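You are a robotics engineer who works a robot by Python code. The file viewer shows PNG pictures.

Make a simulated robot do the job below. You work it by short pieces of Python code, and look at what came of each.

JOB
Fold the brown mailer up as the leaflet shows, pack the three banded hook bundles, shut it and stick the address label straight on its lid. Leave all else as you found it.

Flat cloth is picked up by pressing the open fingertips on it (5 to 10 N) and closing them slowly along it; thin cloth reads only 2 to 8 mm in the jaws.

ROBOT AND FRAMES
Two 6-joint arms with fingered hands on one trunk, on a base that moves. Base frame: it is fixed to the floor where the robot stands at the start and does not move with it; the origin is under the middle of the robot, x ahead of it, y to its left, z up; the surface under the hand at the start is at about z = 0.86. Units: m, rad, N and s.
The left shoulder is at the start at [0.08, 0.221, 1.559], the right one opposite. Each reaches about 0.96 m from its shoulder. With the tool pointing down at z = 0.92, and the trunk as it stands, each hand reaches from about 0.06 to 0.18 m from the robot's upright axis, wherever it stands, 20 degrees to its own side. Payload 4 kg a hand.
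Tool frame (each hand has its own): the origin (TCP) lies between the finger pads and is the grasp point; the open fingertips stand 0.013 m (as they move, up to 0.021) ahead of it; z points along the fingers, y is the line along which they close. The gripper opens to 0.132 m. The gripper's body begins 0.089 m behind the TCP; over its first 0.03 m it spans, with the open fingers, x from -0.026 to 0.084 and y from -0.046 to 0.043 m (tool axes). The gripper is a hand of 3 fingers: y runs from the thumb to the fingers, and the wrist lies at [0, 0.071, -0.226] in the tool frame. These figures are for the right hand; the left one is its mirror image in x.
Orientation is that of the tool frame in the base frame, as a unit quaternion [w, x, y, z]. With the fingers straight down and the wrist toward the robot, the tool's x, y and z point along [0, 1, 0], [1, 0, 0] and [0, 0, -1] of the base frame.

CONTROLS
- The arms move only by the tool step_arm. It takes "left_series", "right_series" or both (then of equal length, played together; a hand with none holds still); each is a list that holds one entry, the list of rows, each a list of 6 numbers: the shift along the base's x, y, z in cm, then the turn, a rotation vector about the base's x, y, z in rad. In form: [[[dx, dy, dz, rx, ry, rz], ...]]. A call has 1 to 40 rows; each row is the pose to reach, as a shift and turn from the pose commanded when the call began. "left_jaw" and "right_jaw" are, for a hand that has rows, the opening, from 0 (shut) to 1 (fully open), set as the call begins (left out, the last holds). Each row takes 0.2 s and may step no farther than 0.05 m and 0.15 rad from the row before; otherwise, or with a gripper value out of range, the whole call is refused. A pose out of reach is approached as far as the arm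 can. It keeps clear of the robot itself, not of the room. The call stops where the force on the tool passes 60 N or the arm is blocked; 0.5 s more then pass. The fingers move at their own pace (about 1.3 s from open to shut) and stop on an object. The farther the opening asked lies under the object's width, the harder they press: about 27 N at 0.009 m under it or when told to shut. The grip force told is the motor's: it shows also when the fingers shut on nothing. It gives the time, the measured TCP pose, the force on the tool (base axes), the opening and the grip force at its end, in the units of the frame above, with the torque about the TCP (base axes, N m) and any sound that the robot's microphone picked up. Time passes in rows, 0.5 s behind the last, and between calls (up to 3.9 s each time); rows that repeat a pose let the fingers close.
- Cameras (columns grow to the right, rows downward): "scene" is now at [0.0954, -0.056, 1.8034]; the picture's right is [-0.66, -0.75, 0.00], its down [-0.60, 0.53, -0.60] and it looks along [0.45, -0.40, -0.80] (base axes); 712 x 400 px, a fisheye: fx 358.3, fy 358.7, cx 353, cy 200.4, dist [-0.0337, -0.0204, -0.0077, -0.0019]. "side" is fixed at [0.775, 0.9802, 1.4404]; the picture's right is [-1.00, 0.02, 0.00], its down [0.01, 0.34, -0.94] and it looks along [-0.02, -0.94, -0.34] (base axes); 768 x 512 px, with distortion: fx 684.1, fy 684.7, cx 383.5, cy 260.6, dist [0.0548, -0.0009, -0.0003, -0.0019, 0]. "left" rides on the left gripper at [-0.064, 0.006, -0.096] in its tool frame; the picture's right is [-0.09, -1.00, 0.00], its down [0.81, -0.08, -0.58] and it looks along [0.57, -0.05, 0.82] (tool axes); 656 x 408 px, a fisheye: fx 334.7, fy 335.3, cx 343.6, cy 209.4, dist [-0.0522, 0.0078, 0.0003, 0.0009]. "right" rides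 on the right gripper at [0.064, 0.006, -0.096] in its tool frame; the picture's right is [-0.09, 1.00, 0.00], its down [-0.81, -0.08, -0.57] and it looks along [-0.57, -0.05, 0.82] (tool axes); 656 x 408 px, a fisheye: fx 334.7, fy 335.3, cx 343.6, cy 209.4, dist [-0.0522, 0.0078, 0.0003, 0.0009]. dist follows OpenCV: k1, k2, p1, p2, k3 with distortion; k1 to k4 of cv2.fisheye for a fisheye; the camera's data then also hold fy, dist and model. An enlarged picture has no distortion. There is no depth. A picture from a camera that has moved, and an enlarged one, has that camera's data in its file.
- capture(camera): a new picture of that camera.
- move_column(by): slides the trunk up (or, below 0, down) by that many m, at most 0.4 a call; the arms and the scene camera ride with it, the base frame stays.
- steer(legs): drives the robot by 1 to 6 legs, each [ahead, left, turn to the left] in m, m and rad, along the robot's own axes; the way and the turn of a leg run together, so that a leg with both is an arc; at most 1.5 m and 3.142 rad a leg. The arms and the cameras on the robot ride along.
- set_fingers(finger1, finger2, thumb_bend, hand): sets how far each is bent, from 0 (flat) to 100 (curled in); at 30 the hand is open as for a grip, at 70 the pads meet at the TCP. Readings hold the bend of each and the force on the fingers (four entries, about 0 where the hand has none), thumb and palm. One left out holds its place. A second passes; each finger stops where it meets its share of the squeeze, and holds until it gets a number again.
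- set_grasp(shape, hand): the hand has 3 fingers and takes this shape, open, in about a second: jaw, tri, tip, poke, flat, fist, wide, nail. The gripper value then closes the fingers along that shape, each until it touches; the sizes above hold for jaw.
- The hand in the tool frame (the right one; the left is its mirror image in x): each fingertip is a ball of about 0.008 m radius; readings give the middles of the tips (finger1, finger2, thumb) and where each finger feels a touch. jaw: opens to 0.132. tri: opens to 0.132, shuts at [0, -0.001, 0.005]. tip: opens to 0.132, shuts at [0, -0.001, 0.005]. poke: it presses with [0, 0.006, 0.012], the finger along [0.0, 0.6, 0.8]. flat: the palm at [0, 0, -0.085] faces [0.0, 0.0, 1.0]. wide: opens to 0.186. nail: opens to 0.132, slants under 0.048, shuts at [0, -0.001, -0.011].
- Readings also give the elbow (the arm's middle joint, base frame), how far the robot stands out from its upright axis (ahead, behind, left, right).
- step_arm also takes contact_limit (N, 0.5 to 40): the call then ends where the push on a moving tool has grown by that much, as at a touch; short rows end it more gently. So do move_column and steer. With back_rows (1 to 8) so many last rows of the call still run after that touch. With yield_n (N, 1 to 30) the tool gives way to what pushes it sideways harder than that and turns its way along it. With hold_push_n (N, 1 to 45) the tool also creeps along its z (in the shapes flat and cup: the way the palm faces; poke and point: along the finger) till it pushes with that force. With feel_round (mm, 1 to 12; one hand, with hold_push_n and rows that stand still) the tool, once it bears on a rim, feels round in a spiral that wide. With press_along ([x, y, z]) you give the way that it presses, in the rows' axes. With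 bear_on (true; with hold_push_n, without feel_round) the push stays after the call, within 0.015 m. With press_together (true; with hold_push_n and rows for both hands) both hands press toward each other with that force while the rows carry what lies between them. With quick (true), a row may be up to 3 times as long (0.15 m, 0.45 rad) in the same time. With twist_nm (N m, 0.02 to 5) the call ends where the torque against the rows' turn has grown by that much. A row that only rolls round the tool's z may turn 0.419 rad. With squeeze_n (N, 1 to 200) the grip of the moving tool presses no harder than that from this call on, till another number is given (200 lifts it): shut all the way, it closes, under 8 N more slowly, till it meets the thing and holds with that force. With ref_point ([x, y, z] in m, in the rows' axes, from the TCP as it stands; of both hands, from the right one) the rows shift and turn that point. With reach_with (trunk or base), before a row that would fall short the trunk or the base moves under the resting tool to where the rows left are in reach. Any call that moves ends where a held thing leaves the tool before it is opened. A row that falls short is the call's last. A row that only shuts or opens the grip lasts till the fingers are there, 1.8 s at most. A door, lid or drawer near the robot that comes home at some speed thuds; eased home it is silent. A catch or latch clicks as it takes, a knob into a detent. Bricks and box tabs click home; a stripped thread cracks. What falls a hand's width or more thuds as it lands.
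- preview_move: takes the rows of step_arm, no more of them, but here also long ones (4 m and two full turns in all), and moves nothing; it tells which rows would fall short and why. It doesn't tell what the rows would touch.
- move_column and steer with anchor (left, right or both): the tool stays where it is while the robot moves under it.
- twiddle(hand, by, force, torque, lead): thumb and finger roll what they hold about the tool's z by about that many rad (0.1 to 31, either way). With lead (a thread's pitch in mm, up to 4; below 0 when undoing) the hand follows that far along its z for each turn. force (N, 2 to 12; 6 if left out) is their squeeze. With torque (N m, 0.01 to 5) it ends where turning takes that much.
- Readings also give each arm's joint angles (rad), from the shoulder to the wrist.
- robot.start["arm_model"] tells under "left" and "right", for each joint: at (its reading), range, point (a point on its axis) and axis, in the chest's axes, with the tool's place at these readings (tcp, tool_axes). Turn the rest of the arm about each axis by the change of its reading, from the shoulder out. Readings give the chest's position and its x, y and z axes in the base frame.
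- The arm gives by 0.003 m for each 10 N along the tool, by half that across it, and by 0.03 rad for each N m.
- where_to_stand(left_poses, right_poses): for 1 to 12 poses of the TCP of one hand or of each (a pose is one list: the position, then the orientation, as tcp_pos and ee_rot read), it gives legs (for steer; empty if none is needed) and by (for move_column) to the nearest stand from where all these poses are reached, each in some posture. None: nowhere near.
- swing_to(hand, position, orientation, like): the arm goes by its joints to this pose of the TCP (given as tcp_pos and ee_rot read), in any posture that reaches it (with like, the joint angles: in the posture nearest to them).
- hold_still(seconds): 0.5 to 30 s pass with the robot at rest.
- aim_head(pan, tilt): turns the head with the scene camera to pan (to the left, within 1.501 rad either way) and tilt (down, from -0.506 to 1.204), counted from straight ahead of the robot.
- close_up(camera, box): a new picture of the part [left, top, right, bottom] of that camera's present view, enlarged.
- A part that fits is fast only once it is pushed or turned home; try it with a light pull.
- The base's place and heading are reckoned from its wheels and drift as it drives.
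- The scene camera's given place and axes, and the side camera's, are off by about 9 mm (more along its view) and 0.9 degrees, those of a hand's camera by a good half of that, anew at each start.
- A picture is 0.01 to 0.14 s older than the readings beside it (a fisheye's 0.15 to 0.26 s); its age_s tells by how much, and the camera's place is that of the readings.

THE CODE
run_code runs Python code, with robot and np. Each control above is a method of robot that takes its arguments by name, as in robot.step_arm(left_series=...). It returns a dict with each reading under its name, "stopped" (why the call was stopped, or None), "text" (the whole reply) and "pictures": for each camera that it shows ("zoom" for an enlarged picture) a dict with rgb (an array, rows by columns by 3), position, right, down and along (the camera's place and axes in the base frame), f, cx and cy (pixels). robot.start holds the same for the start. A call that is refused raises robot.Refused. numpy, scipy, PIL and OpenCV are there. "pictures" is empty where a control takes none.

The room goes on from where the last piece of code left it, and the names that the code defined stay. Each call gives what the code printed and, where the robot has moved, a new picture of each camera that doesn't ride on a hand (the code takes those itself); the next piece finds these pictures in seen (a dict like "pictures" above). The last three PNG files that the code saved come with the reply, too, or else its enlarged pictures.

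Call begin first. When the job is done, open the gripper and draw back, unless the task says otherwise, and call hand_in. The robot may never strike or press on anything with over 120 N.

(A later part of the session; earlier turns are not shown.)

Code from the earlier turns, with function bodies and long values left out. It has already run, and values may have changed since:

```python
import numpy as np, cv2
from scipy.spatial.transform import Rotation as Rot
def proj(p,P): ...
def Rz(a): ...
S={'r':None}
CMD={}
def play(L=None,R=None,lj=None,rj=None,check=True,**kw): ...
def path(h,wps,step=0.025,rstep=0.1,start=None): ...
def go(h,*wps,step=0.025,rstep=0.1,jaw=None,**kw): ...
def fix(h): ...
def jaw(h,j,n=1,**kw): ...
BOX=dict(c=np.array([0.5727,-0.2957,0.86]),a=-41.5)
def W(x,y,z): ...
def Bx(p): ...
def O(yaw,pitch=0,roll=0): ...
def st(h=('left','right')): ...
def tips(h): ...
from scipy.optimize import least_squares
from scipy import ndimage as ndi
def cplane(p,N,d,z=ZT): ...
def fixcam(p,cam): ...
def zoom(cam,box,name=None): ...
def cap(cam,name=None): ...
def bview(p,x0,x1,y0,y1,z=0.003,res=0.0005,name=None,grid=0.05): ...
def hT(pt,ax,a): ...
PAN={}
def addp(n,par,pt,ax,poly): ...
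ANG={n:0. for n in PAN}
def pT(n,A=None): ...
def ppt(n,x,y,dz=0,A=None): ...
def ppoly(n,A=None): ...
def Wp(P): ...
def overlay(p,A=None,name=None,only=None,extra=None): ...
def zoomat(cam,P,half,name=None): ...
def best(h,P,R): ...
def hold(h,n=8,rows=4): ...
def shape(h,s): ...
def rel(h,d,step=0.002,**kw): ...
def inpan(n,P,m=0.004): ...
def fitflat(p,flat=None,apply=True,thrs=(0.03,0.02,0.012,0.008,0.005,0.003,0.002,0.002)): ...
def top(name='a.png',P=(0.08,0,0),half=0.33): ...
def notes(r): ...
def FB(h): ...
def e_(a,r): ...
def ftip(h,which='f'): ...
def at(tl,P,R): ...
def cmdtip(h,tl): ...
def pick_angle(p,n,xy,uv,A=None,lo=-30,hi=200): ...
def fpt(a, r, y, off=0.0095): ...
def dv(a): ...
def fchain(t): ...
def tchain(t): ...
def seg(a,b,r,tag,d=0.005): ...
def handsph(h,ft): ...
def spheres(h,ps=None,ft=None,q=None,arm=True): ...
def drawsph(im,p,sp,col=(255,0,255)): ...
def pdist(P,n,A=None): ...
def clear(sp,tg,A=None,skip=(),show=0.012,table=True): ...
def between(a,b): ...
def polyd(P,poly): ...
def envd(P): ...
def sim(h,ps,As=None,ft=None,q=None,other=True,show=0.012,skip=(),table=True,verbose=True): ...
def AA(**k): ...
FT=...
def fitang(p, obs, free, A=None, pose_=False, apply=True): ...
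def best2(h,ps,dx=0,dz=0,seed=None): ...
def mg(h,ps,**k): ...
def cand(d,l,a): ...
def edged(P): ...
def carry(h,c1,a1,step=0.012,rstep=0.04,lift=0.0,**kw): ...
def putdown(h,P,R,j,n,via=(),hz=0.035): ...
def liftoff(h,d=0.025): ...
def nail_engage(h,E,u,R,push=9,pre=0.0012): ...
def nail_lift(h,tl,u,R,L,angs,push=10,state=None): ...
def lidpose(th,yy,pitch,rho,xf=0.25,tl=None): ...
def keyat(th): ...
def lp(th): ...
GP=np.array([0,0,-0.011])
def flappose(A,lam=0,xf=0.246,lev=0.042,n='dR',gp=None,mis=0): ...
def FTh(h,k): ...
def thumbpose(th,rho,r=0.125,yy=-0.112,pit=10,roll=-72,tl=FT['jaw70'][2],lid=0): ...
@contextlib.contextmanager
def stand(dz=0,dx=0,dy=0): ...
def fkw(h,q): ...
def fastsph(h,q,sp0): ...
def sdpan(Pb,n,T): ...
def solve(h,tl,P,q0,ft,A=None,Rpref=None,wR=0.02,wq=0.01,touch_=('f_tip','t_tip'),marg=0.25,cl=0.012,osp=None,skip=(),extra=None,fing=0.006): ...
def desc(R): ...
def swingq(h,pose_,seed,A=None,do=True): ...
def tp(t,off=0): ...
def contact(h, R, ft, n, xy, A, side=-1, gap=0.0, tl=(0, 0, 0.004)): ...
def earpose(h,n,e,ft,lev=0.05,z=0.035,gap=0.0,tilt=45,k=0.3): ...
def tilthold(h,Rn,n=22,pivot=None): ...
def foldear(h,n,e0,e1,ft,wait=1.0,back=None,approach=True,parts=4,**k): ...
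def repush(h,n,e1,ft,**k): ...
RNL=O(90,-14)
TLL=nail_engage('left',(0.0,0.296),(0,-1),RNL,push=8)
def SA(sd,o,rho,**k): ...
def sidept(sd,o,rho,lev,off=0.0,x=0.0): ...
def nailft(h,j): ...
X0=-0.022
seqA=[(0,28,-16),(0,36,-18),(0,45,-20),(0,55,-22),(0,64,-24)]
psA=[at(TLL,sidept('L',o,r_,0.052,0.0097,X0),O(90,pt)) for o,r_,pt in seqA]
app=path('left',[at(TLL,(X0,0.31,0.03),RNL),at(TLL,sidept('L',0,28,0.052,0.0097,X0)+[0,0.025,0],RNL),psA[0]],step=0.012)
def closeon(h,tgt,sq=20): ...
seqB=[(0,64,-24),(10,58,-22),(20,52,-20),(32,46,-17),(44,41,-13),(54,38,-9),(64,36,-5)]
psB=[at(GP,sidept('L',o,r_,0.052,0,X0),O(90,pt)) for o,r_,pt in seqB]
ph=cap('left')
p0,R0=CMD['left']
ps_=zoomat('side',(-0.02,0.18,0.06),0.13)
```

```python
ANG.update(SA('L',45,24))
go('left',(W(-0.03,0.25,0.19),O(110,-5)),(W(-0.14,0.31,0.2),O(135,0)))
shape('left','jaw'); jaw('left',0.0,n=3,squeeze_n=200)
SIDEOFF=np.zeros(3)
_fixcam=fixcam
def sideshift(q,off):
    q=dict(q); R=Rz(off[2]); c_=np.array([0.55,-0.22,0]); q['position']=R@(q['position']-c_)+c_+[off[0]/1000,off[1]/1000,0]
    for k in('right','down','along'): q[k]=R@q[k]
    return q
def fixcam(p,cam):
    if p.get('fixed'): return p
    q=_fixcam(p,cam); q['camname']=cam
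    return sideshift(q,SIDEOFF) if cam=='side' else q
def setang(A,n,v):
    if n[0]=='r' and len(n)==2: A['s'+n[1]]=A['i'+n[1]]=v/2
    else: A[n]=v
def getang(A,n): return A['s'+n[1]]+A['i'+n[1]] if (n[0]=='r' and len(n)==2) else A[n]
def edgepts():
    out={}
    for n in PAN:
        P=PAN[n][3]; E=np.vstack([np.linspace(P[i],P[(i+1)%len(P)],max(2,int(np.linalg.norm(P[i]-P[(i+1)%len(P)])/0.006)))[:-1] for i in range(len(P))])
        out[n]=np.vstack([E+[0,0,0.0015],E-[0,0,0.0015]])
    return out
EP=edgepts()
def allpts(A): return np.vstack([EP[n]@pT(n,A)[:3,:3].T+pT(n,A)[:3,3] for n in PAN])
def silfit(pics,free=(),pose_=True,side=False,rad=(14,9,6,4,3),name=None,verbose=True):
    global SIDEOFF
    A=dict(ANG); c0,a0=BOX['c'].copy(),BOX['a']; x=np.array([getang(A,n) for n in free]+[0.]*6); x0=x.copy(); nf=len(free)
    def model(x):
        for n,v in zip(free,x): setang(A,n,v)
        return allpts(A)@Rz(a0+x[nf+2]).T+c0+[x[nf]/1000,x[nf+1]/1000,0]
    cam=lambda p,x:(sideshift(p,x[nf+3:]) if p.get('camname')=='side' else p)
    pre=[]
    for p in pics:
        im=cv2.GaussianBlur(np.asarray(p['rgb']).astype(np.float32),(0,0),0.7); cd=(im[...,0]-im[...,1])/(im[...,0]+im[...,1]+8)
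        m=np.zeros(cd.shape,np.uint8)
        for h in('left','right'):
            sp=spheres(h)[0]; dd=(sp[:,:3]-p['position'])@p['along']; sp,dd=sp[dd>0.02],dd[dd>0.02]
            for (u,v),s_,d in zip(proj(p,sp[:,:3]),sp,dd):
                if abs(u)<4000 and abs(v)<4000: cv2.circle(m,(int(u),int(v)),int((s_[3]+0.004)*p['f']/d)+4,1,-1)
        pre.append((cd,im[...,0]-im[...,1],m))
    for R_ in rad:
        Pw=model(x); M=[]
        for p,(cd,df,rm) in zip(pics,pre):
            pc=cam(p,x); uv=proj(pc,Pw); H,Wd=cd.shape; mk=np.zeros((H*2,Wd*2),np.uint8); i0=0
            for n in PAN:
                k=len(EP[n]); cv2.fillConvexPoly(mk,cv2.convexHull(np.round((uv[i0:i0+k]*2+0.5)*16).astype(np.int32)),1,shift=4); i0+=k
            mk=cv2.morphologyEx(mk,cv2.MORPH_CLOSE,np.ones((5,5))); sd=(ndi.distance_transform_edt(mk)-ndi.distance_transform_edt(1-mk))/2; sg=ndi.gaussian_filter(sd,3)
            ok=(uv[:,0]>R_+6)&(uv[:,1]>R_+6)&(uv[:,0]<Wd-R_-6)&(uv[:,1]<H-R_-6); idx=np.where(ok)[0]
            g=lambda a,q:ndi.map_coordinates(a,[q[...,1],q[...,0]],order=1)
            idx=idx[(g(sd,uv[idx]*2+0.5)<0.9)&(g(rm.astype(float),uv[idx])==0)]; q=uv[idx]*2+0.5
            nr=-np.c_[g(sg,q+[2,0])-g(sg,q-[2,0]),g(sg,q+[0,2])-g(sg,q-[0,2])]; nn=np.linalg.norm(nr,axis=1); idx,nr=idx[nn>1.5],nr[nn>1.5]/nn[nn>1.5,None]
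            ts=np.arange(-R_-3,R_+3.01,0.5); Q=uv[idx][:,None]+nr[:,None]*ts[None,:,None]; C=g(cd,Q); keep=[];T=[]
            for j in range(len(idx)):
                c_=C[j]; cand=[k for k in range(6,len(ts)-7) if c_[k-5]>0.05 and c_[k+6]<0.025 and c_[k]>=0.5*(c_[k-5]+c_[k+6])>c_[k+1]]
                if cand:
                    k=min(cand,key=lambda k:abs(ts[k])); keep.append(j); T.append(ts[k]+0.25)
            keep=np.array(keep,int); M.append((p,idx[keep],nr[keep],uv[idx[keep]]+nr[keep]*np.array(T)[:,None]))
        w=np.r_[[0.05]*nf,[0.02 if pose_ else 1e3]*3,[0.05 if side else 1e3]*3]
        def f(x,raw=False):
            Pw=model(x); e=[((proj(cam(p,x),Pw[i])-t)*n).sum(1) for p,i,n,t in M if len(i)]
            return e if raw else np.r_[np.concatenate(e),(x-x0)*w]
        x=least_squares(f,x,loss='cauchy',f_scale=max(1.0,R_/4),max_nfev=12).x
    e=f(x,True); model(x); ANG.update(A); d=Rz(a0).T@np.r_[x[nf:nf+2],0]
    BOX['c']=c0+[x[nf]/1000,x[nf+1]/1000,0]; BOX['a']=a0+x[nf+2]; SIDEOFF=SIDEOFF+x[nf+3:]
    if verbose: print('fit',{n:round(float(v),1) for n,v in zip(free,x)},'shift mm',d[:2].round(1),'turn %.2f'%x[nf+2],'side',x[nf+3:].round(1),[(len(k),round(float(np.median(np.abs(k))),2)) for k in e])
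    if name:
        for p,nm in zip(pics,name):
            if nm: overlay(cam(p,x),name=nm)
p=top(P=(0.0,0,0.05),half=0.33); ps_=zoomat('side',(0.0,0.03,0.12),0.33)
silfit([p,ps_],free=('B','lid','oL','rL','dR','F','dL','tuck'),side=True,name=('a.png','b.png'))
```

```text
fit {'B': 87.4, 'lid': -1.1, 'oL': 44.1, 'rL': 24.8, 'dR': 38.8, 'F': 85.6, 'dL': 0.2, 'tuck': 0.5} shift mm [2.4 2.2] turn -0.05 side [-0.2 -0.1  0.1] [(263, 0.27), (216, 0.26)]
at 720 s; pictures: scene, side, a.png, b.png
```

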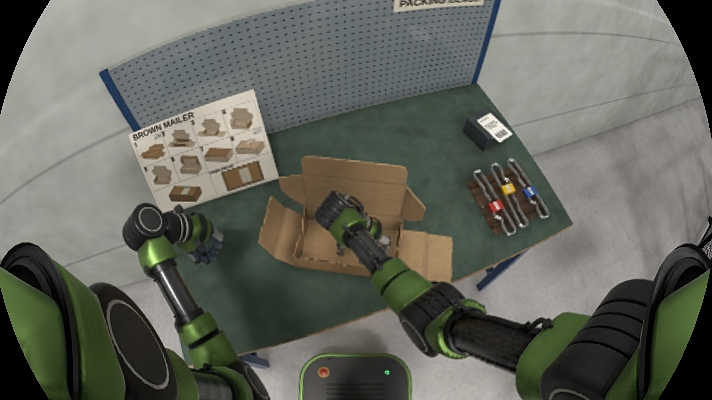

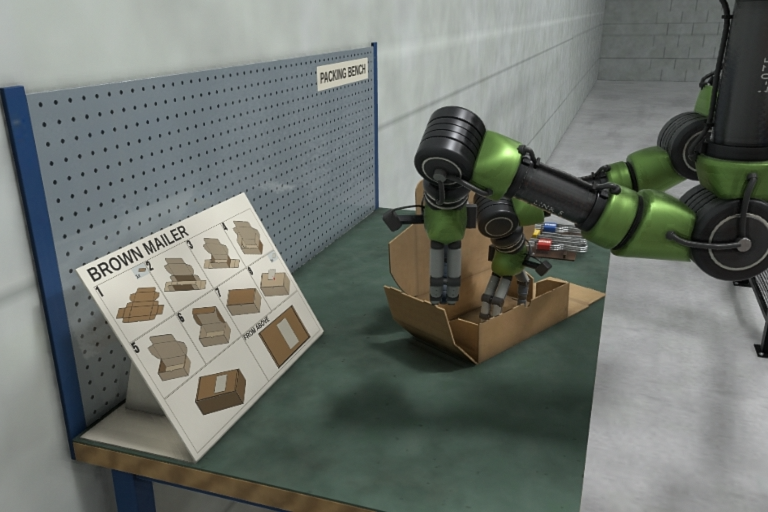

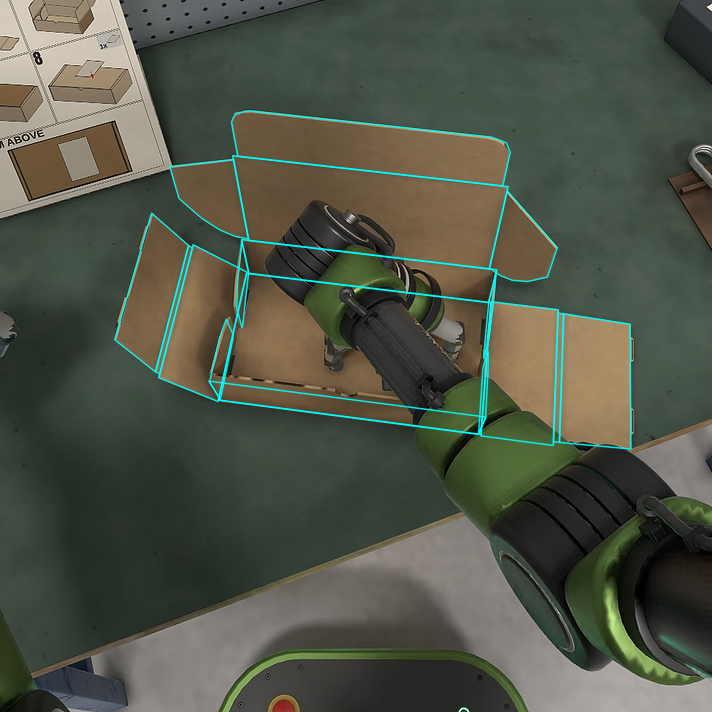

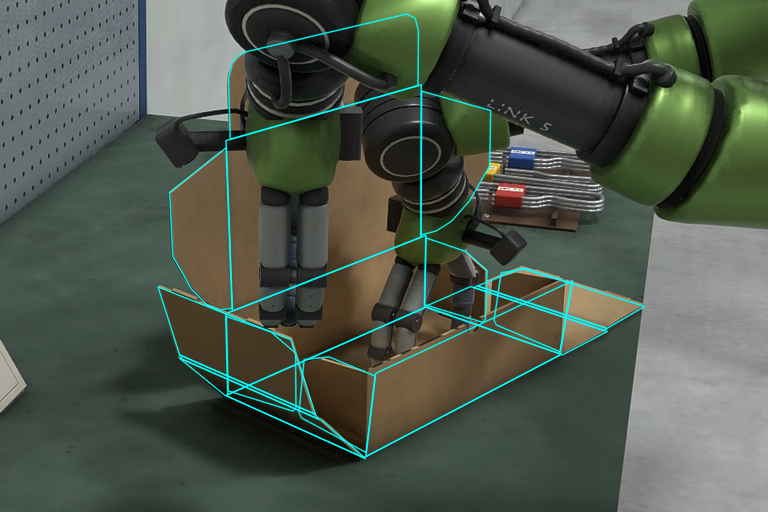

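```python
ANG['F']=91
liftoff('right',0.02)
ps=path('right',[(W(-0.003,-0.05,0.04),O(125)),(W(0.0,-0.07,0.034),O(155))]); sim('right',ps,ft=FT['jaw50'],show=0.02,skip=('base',))
jaw('right',0.5,n=2); putdown('right',(0.0,-0.07),O(155),0.5,24,via=[(W(-0.003,-0.05,0.04),O(125))])
swingq('left',(W(-0.12,0.32,0.2),O(-120,20)),[0.3,0,1.9,-0.2,-1.5,-2.5])
def jawft(h,j): return np.array([[0.012,0.008+0.066*j,0.005],[-0.012,0.008+0.066*j,0.005],[0,-0.009-0.066*j,0.004]])*([-1,1,1] if h=='left' else 1)
def sidepose(h,o,rho,tilt,j,lev=0.05,gap=0.0,x=0.0):
    sd='L' if h=='left' else 'R'; s=1 if sd=='L' else -1; ft=jawft(h,j)
    return contact(h,O(-90*s,tilt),ft,'i'+sd,(x,s*(0.2222+lev)),SA(sd,o,rho),gap=gap,tl=(ft[0]+ft[1])/2)
def pinchpose(h,rho,zt,lev=0.05,tg=0.002,x=0.0,o=90):
    sd='L' if h=='left' else 'R'; s=1 if sd=='L' else -1
    f=sidept(sd,o,rho,lev,0.0105,x); t=np.array([x,s*(0.1505+tg),zt]); v=f-t
    tilt=np.degrees(np.arctan2(v[2],-s*v[1])); j=max(0,(np.linalg.norm(v)-0.017)/0.132); ft=jawft(h,j)
    return at(ft[2],t,O(-90*s,tilt)),j,tilt
SEQP=[(44,25,58,0.3),(55,30,58,0.3),(68,36,57,0.35),(80,42,56,0.42),(90,48,55,0.5)]
for o,r_,tl_,j in SEQP:
    po=sidepose('left',o,r_,tl_,j); print(o,r_,Bx(po[0]),end=' '); sim('left',[po],SA('L',o,r_),jawft('left',j),show=0.015)
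SEQQ=[(60,0.05),(75,0.048),(90,0.046),(105,0.042),(120,0.038),(135,0.033),(150,0.028),(162,0.025),(172,0.024),(180,0.024)]
for r_,zt in SEQQ:
    po,j,tl_=pinchpose('left',r_,zt); print(r_,'j %.2f tilt %.0f'%(j,tl_),end=' '); sim('left',[po],SA('L',90,r_),jawft('left',j),show=0.012,table=False)
```

```text
right n 11 margin 0.27 other (204, 'wj', 'body', 0) | B/t_mid:19@10 B/t_prox:17@10 F/f_mid:14@10 F/f_prox:13@10 F/f_tip:16@10 lid/t_mid:19@10 lid/t_prox:17@10
right n 11 margin 0.27 other (203, 'wj', 'body', 0) | F/f_mid:9@10 F/f_prox:12@10 F/f_tip:10@10
STOP stopped in row 7 (right hand): the force on the tool changed by as much as was asked; the commanded pose now lies on the row's line, as far along as the tool got
right B [-0.0006 -0.071   0.0177] cmd-meas [0. 0. 0.] F_B [-3.2 -4.6 25.3] op 0.0658 g 0.1 ff [11.3, 5.7, 0.1, 0.0, 8.4, 0.1]
swing left [ 0.6   -0.14   2.105  0.726 -1.838  1.874] -> [ 0.3894 -0.0022  2.0001 -0.1771 -1.694  -2.6618] {} (245, 'cam', 'wj')
left q [ 0.398 -0.009  2.007 -0.173 -1.693 -2.667] err [-0.001   0.0005  0.0009]
44 25 [-0.      0.2464  0.0805] left n 1 margin 0.48 other (237, 'f_mid', 'wj', 0) | iL/f_mid:0@0 iL/f_tip:1@0
55 30 [0.     0.2188 0.0972] left n 1 margin 0.42 other (206, 'f_mid', 'wj', 0) | iL/f_mid:2@0 iL/f_tip:0@0
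68 36 [-0.      0.1875  0.1052] left n 1 margin 0.39 other (173, 'f_mid', 'wj', 0) | iL/f_mid:8@0 iL/f_tip:0@0
80 42 [0.     0.1582 0.1026] left n 1 margin 0.40 other (145, 'f_mid', 'wj', 0) | iL/f_mid:12@0 iL/f_tip:0@0 oL/t_tip:13@0 sL/t_tip:13@0
90 48 [0.     0.1348 0.0925] left n 1 margin 0.43 other (125, 'f_tip', 'box', 0) | eFL/t_tip:9@0 iL/f_tip:0@0 oL/t_tip:6@0
60 j 0.52 tilt 51 left n 1 margin 0.45 other (117, 'f_tip', 'box', 0) | eFL/t_tip:6@0 iL/f_tip:0@0 oL/t_tip:2@0
75 j 0.51 tilt 43 left n 1 margin 0.45 other (110, 'f_tip', 'box', 0) | eFL/t_tip:6@0 iL/f_tip:0@0 oL/t_tip:2@0
90 j 0.48 tilt 35 left n 1 margin 0.45 other (104, 'f_mid', 'box', 0) | eFL/t_tip:6@0 iL/f_tip:0@0 oL/t_tip:2@0
105 j 0.45 tilt 28 left n 1 margin 0.45 other (103, 'f_mid', 'box', 0) | eFL/t_tip:6@0 iL/f_tip:0@0 oL/t_tip:2@0
120 j 0.41 tilt 22 left n 1 margin 0.45 other (80, 'wj', 'wj', 0) | eFL/t_tip:6@0 iL/f_tip:0@0 oL/t_tip:2@0
135 j 0.35 tilt 17 left n 1 margin 0.46 other (63, 'wj', 'wj', 0) | eFL/t_tip:6@0 iL/f_tip:1@0 oL/t_tip:2@0
150 j 0.28 tilt 14 left n 1 margin 0.47 other (53, 'wj', 'wj', 0) | eFL/t_tip:6@0 iL/f_tip:1@0 oL/t_tip:2@0
162 j 0.21 tilt 11 left n 1 margin 0.47 other (47, 'wj', 'wj', 0) | eFL/t_tip:6@0 iL/f_tip:1@0 oL/t_tip:2@0
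172 j 0.14 tilt 9 left n 1 margin 0.47 other (40, 'wj', 'wj', 0) | eBL/f_tip:4@0 eFL/f_tip:11@0 eFL/t_tip:6@0 iL/f_tip:1@0 oL/t_tip:2@0
180 j 0.09 tilt 6 left n 1 margin 0.46 other (34, 'wj', 'wj', 0) | eBL/f_mid:8@0 eBL/f_tip:-2@0 eFL/f_tip:5@0 eFL/t_tip:6@0 iL/f_mid:11@0 iL/f_tip:1@0 iL/t_tip:9@0 oL/f_tip:7@0 oL/t_tip:2@0
at 735 s; pictures: scene, side
```

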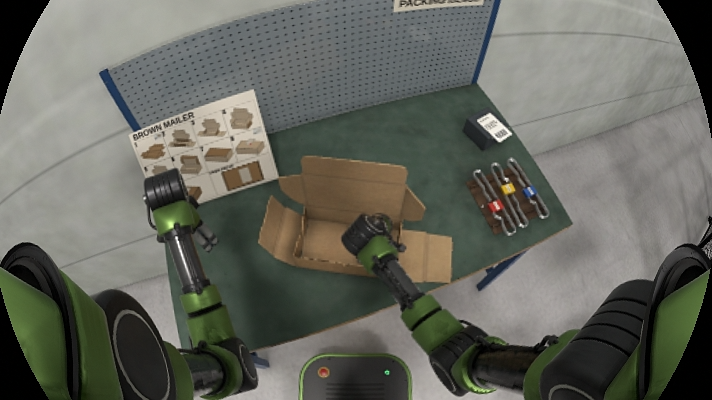

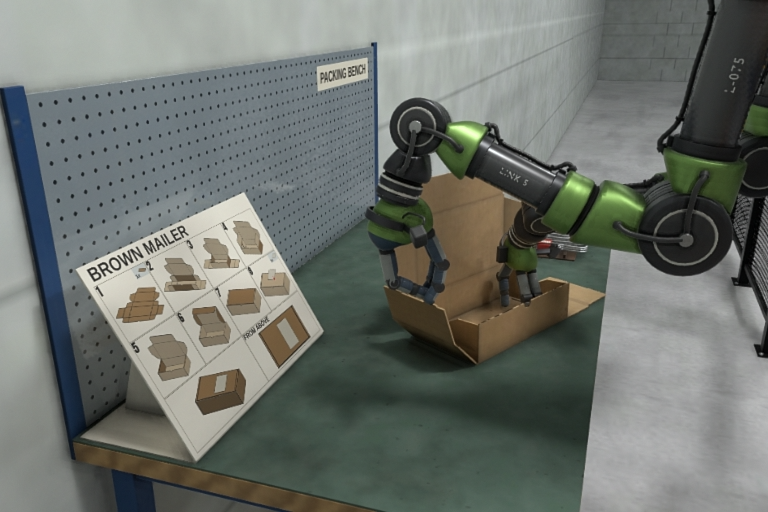

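```python
def raise_side(h,o0,r0):
    sd='L' if h=='left' else 'R'; s=1 if sd=='L' else -1; pl=lambda ps,j=None,**kw:(play(L=ps,lj=j,**kw) if h=='left' else play(R=ps,rj=j,**kw))
    p0=sidepose(h,o0,r0,58,0.3,gap=0.008); out=(p0[0]+Rz(BOX['a'])@np.array([0,s*0.05,0.02]),p0[1])
    ps=path(h,[out,p0],step=0.02); 
    if sim(h,ps,ft=jawft(h,0.3)) is None: raise RuntimeError
    pl(ps,0.3,squeeze_n=12); fix(h)
    for t,tl_,j in((0.25,58,0.3),(0.5,57,0.35),(0.78,56,0.42),(1,55,0.5)):
        o=o0+(90-o0)*t; r_=r0+(max(48,r0+15)-r0)*t
        r=pl(path(h,[sidepose(h,o,r_,tl_,j)],step=0.006),j,contact_limit=7); print(round(o),round(r_),FB(h).round(1),r[h+'_finger forces'])
        if r['stopped']: break
raise_side('left',44,25)
ps_=zoomat('side',(-0.02,0.14,0.07),0.13); overlay(ps_,SA('L',90,48),name='a.png',only=['oL','sL','iL','F']); ph=cap('left'); overlay(ph,SA('L',90,48),name='b.png',only=['oL','sL','iL']);
```

```text
left n 12 margin 0.29 other (245, 'elbow', 'wj', 11) | iL/f_mid:8@11 iL/f_tip:9@11
56 31 [0.8 1.2 0.1] [0.2, 0.2, 0.0, 0.0, 0.1, 0.0]
67 36 [0.3 0.2 0.7] [0.6, 0.0, 0.0, 0.0, 0.1, 0.1]
80 43 [ 0.2 -0.1  1.7] [0.9, 0.0, 0.1, 0.0, 0.0, 0.1]
90 48 [ 0.6 -0.   0.1] [0.7, 0.3, 0.0, 0.0, 0.1, 0.1]
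at 746 s; pictures: scene, side, a.png, b.png
```

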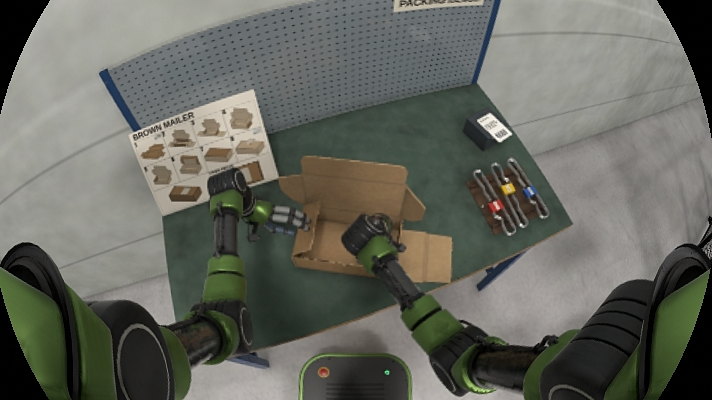

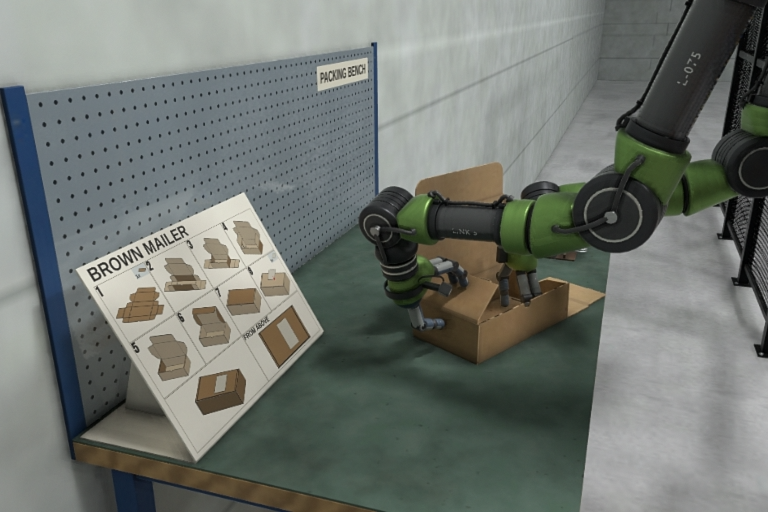

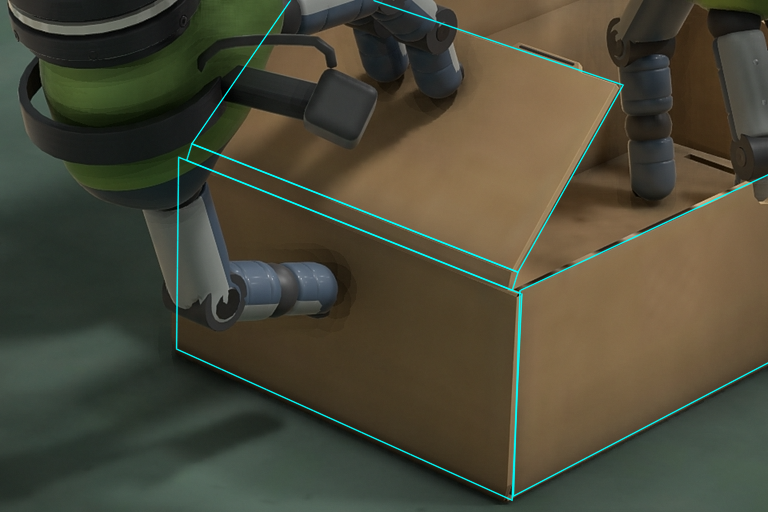

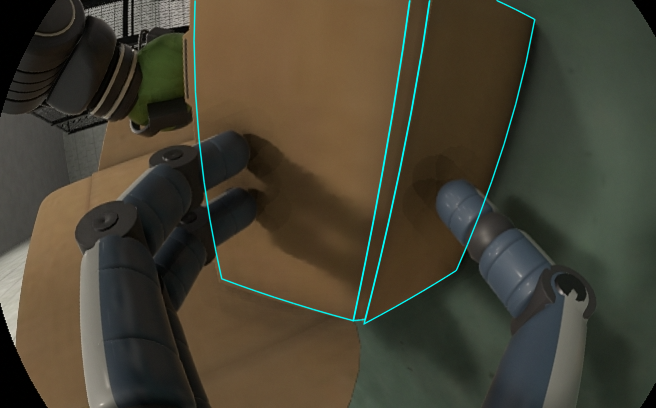

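```python
JC={'left':0.5}
def rollsteps(h,seq,lim=7,**k):
    for r_,zt in seq:
        po,j,tl_=pinchpose(h,r_,zt,**k); ps=path(h,[po],step=0.005,rstep=0.05); pl=lambda ps,j=None,**kw:(play(L=ps,lj=j,**kw) if h=='left' else play(R=ps,rj=j,**kw))
        if j>JC[h]-0.024: j2=max(j,JC[h]) if abs(j-JC[h])>0.024 else None; r=pl(ps,j2,contact_limit=lim); JC[h]=j2 or JC[h]
        else:
            r=pl(ps,contact_limit=lim)
            if not r['stopped']: r=jaw(h,j,n=1); JC[h]=j
        print(r_,'j %.2f'%JC[h],'op',r[h+'_opening'],FB(h).round(1),r[h+'_finger forces'])
        if r['stopped'] or np.linalg.norm(FB(h))>lim+3: return False
    return True
rollsteps('left',SEQQ[:4])
ps_=zoomat('side',(-0.02,0.12,0.06),0.11); overlay(ps_,SA('L',90,105),name='a.png',only=['iL']); p=zoomat('scene',(0.0,0.1,0.06),0.12,'b.png')
```

```text
60 j 0.50 op 0.0652 [-0.2  0.4  2.2] [1.5, 0.0, 0.0, 0.1, 0.1, 0.1]
75 j 0.50 op 0.0651 [0.7 1.5 1.1] [1.5, 0.1, 0.0, 0.1, 0.1, 0.0]
90 j 0.50 op 0.0658 [-1.  -0.1  2.5] [0.9, 1.0, 0.0, 0.1, 0.1, 0.0]
105 j 0.45 op 0.0571 [-0.5  1.4  0.9] [0.8, 1.1, 0.0, 0.1, 2.4, 0.0]
at 751 s; pictures: scene, side, a.png, b.png
```

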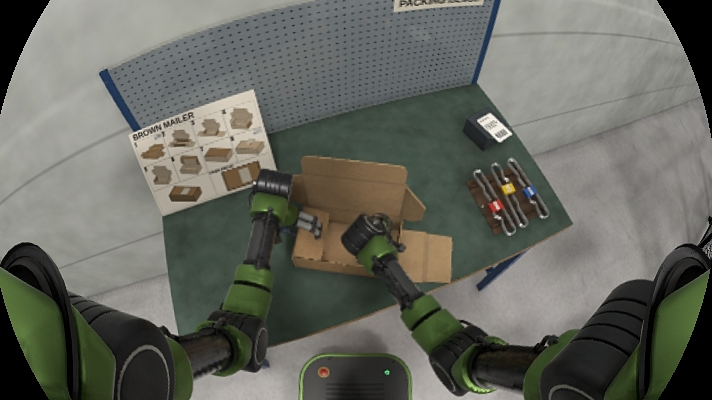

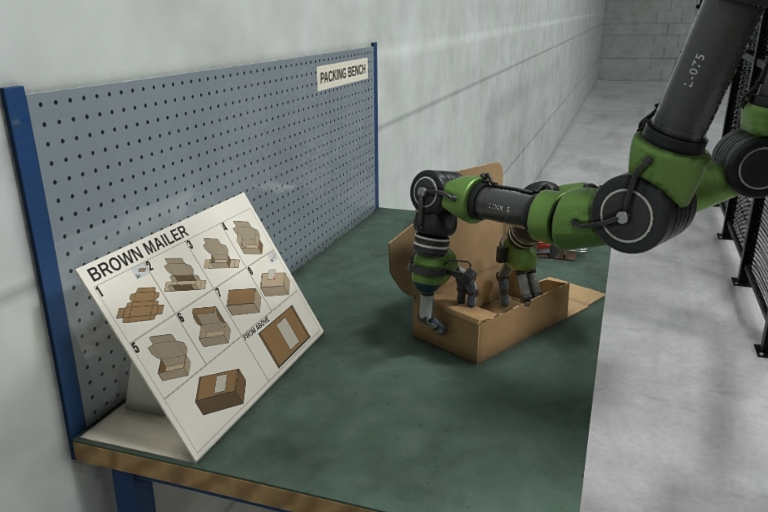

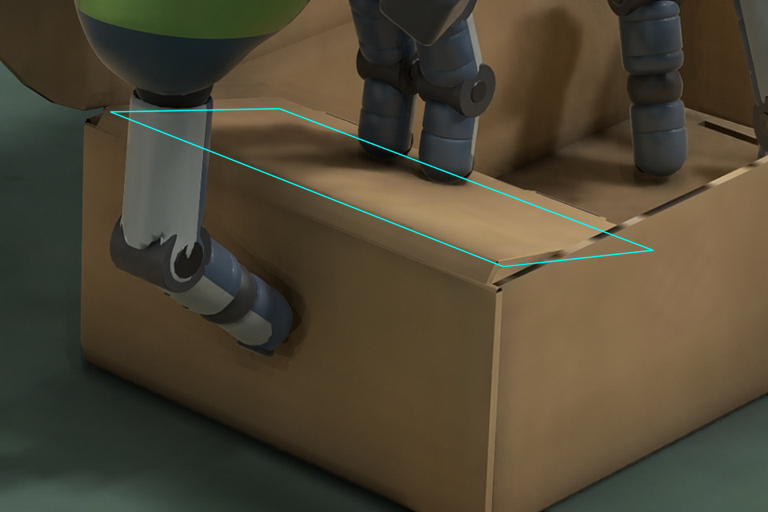

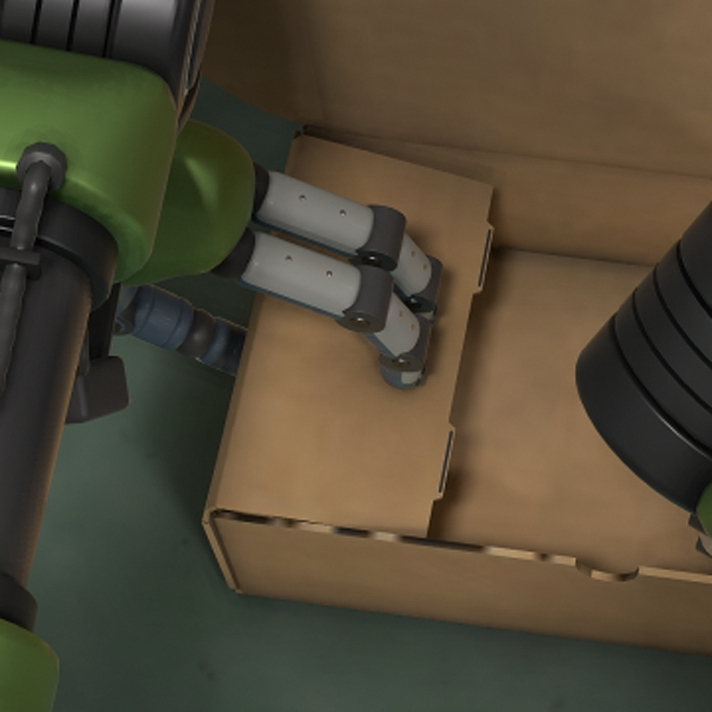

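```python
ok=rollsteps('left',SEQQ[4:9],tg=0.003)
p=zoomat('scene',(0.0,0.1,0.04),0.12,'b.png'); cap('left','a.png'); print(S['r']['left_fingertips'],tips('left'))
```

```text
> stopped in row 3 (left hand): the held thing left the tool; the commanded pose is now the measured one
STOP stopped in row 3 (left hand): the held thing left the tool; the commanded pose is now the measured one
120 j 0.45 op 0.0606 [ 0.  -0.7  1.3] [1.0, 0.5, 0.0, 0.0, 0.0, 0.0]
[[-0.0124, 0.0392, 0.0046], [0.0117, 0.0388, 0.0053], [0.0002, -0.0382, 0.0048]] [[-0.0135  0.082   0.0683]
 [ 0.0106  0.0821  0.0677]
 [-0.0007  0.1534  0.0385]]
at 752 s; pictures: scene, side, b.png, a.png
```

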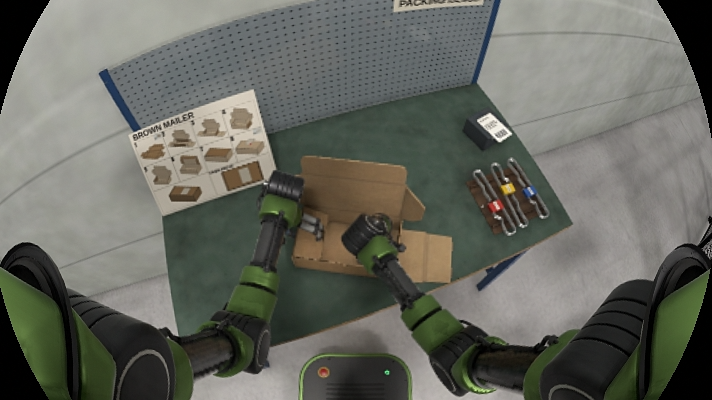

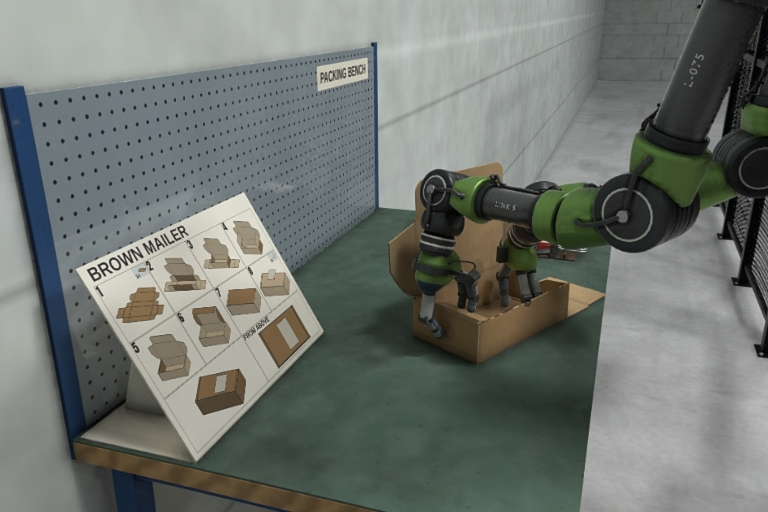

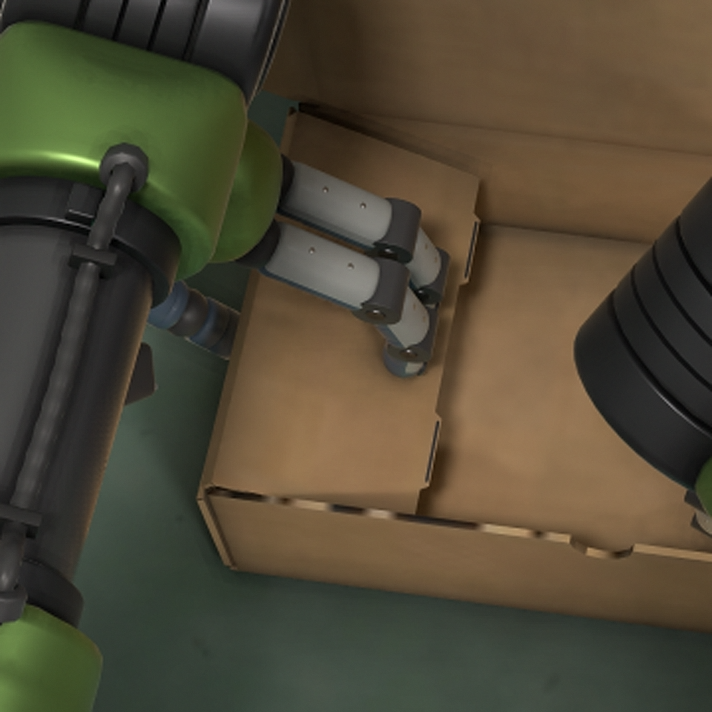

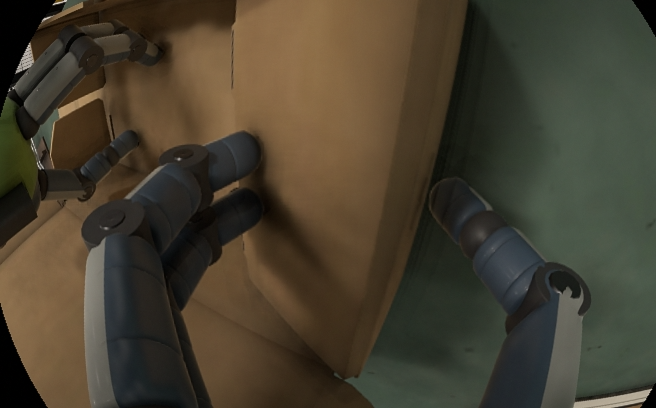

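```python
def goto(h,po,step=0.005,rstep=0.05,j=None,**kw):
    for _ in range(3):
        ps=path(h,[po],step=step,rstep=rstep); r=play(L=ps,lj=j,**kw) if h=='left' else play(R=ps,rj=j,**kw); j=None
        if not(r['stopped'] and 'held thing left' in r['stopped']): break
    return r
def rollsteps(h,seq,lim=7,**k):
    for r_,zt in seq:
        po,j,tl_=pinchpose(h,r_,zt,**k); r=goto(h,po,contact_limit=lim)
        if not r['stopped'] and j<JC[h]-0.024: r=jaw(h,j,n=1); JC[h]=j
        print(r_,'j %.2f'%JC[h],'op',r[h+'_opening'],FB(h).round(1),r[h+'_finger forces'])
        if (r['stopped'] and 'held thing left' not in r['stopped']) or np.linalg.norm(FB(h))>lim+3: return False
    return True
ok=rollsteps('left',SEQQ[4:9],tg=0.003)
p=zoomat('scene',(0.0,0.1,0.04),0.12,'b.png'); cap('left','a.png'); print(S['r']['left_fingertips'],tips('left'))
```

```text
120 j 0.42 op 0.0554 [-0.5 -0.4  1.4] [0.9, 0.9, 0.0, 0.0, 0.1, 0.0]
135 j 0.36 op 0.0472 [0.3 0.  2.2] [0.3, 0.8, 0.0, 0.0, 0.1, 0.0]
150 j 0.28 op 0.0322 [-0.2  1.5  0.8] [0.7, 0.6, 0.1, 0.0, 2.2, 0.0]
  > stopped in row 2 (left hand): the held thing left the tool; the commanded pose is now the measured one
STOP stopped in row 2 (left hand): the held thing left the tool; the commanded pose is now the measured one
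162 j 0.22 op 0.0251 [-0.5  0.8  0.9] [0.5, 1.0, 0.0, 0.1, 2.0, 0.0]
  > stopped in row 1 (left hand): the held thing left the tool; the commanded pose is now the measured one
STOP stopped in row 1 (left hand): the held thing left the tool; the commanded pose is now the measured one
172 j 0.15 op 0.0178 [-0.4 -0.   0.8] [1.2, 0.9, 0.1, 0.0, 2.1, 0.0]
[[-0.0123, 0.0163, 0.0049], [0.0121, 0.0173, 0.0047], [0.0002, -0.014, 0.0027]] [[-0.011   0.1197  0.0287]
 [ 0.0134  0.1187  0.0291]
 [ 0.0015  0.15    0.0265]]
at 767 s; pictures: scene, side, b.png, a.png
```

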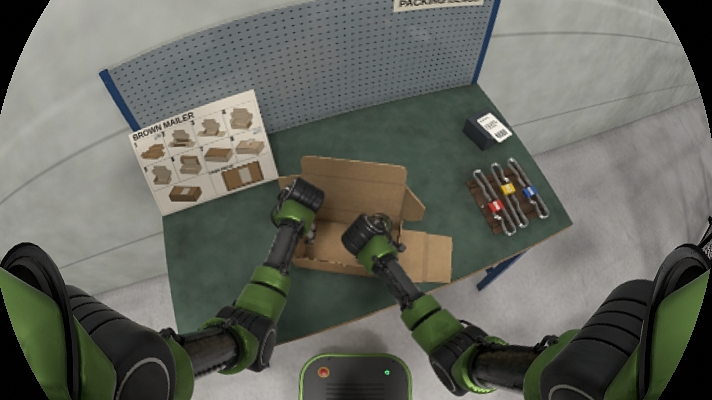

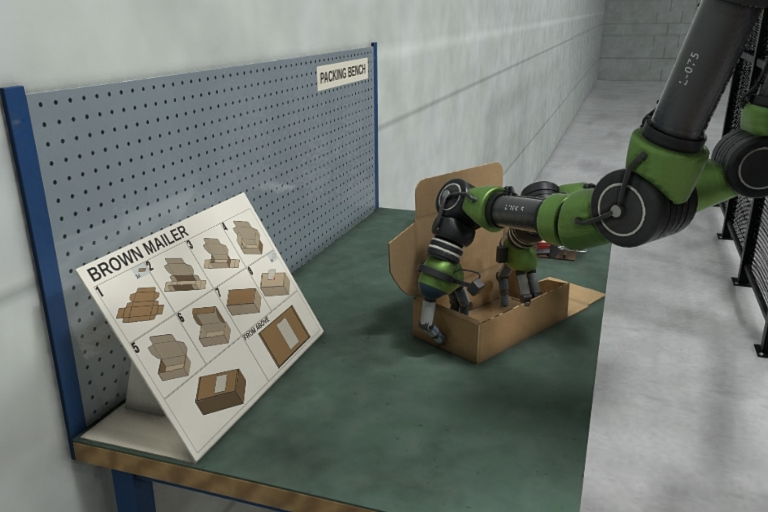

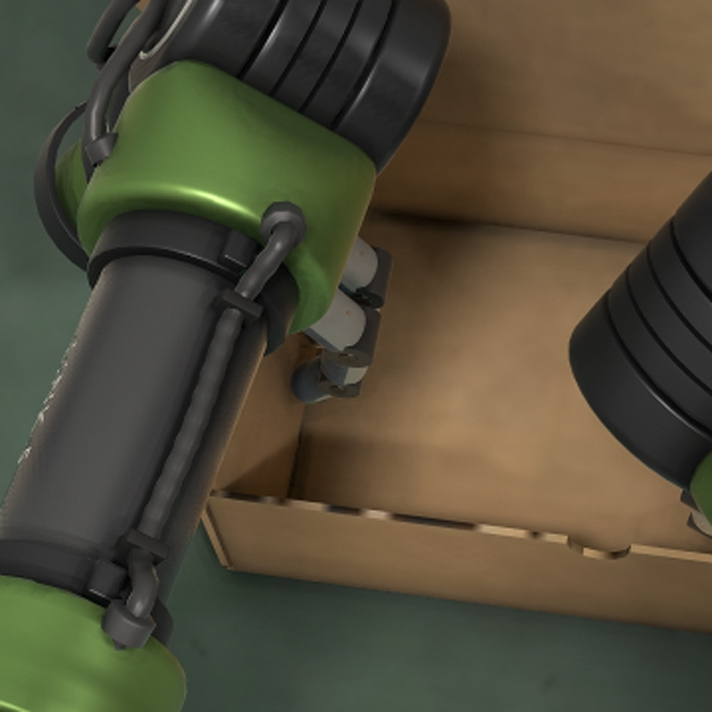

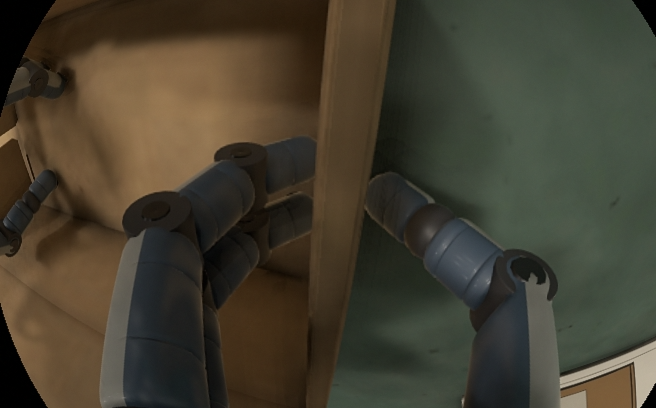

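```python
def pinchhome(h,sq=15):
    s=1 if h=='left' else -1
    goto(h,at(np.array([0,-0.0005,0.0045]),(0,s*0.1374,0.025),O(-90*s,3)),contact_limit=8)
    r=jaw(h,0.0,n=6,squeeze_n=sq); print(r[h+'_opening'],r[h+'_grip_force'],FB(h).round(1),r[h+'_finger forces']); print(tips(h))
    return r
r=pinchhome('left'); print([l for l in r['text'].split('\n') if 'sound' in l or 'click' in l])
```

```text
> stopped in row 2 (left hand): the held thing left the tool; the commanded pose is now the measured one
STOP stopped in row 2 (left hand): the held thing left the tool; the commanded pose is now the measured one
0.0114 14.7 [ 1.2  3.5 -0.7] [4.9, 4.5, 0.0, 0.0, 12.8, 0.0]
[[-0.0109  0.127   0.0232]
 [ 0.0126  0.1271  0.0235]
 [ 0.0013  0.149   0.023 ]]
[]
at 771 s; pictures: scene, side
```

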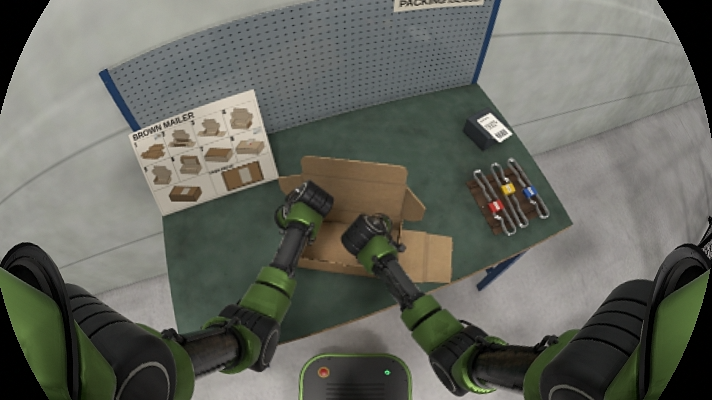

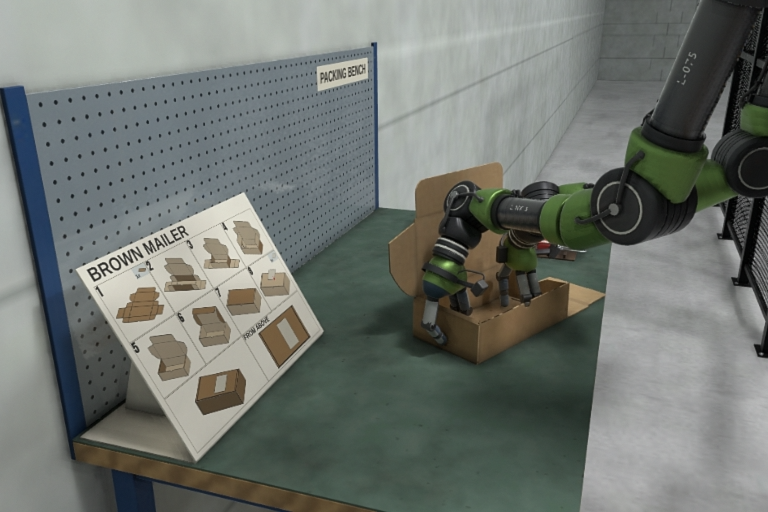

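```python
r=jaw('left',0.0,n=6,squeeze_n=200); print(r['text']); cap('left','a.png');
```

```text
time: 771.8
left_tcp_pos: [0.6479, -0.1361, 0.8867]
left_ee_rot: [0.025, 0.913, -0.408, -0.01]
left_force: [4.2, 2.6, 0.2]
left_mean force: [4.53, 1.86, -0.03]
left_ft_torque: [0.01, -0.05, 0.04]
left_opening: 0.0106
left_grip_force: 27.5
left_shape: jaw
left_bend: [68.0, 68.0, 69.0]
left_finger forces: [9.3, 9.0, 0.0, 0.0, 23.0, 0.1]
left_fingertips: [[-0.0118, 0.0118, 0.0032], [0.0118, 0.0121, 0.0039], [0.0004, -0.0087, 0.0023]]
left_touch: [[-0.0113, 0.0067, 0.0042], [0.0119, 0.0065, 0.0029], [0.0002, -0.0031, 0.0031]]
left_joint angles: [-0.284, 0.161, 0.0, 1.274, -0.639, -1.553, -1.365]
left_elbow: [0.4219, 0.1062, 1.1994]
right_tcp_pos: [0.492, -0.2774, 0.8763]
right_ee_rot: [0.001, -0.152, 0.988, 0.003]
right_force: [-5.5, 1.7, 24.4]
right_mean force: [-5.7, 1.68, 24.14]
right_still pressing with: 24
right_ft_torque: [0.25, 0.26, 0.04]
right_opening: 0.0659
right_grip_force: 0.1
right_shape: jaw
right_bend: [50.0, 50.0, 50.0]
right_finger forces: [11.6, 4.0, 0.0, 0.1, 8.5, 0.0]
right_fingertips: [[0.0119, 0.0406, 0.0045], [-0.0122, 0.0409, 0.005], [0.0002, -0.0411, 0.0048]]
right_touch: [[0.0121, 0.0426, 0.0139], [-0.0112, 0.0426, 0.0132], [0.0005, -0.046, 0.0139]]
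right_joint angles: [-0.555, 0.065, 0.0, 1.356, -0.672, -1.161, -1.836]
right_elbow: [0.142, -0.16, 1.192]
left joints allow a turn about the tool's z of: [1.396, -1.222]
trunk travel left (down, up): [-0.816, 0.024]
robot x, y, heading: [0.1626, 0.0711, -0.707]
stands out: [0.549, 0.29, 0.311, 0.318]
chest position: [0.1642, 0.0699, 1.5632]
chest axes: [[0.7579, -0.6524, -0.0003], [0.6524, 0.7579, -0.0007], [0.0007, 0.0004, 1.0]]
head pan, tilt: [0.0, 1.051]
at 772 s; pictures: scene, side, a.png
```

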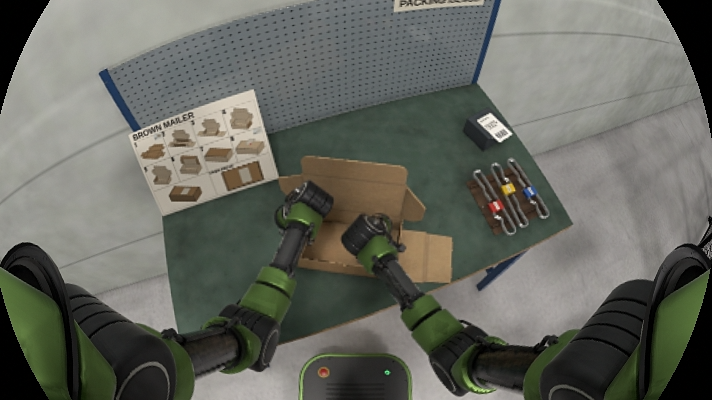

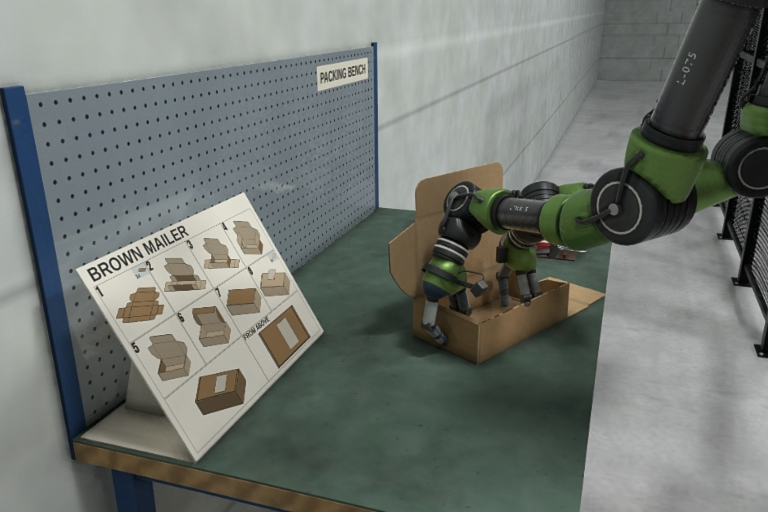

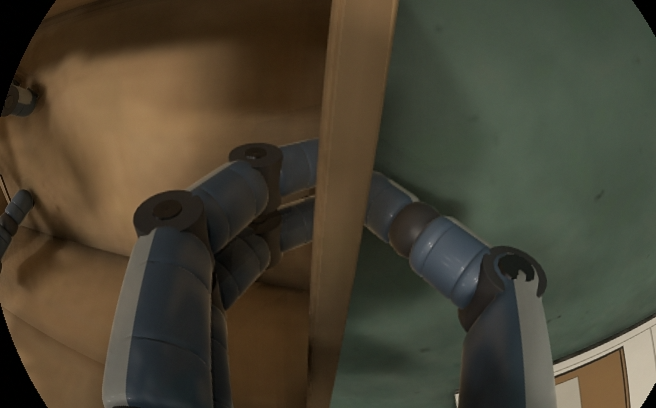

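```python
r=jaw('left',0.2,n=4); print(r['left_opening'],r['left_finger forces'],FB('left'))
r=jaw('left',0.4,n=4); print(r['left_opening'],r['left_finger forces'],FB('left'))
cap('left','a.png'); pr=cap('right'); u,v=proj(pr,W(0,0.134,0.02))[0]; print(u,v); zoom('right',[max(0,u-130),max(0,v-90),min(656,u+130),min(408,v+90)],'b.png');
```

```text
0.0275 [0.9, 0.4, 0.1, 0.0, 0.1, 0.0] [-0.1091 -1.9178  0.6   ]
0.0527 [0.2, 0.4, 0.0, 0.0, 0.0, 0.1] [-0.0592 -0.2156 -0.1   ]
477.3315717647518 389.2638919672661
at 776 s; pictures: scene, side, a.png, b.png
```

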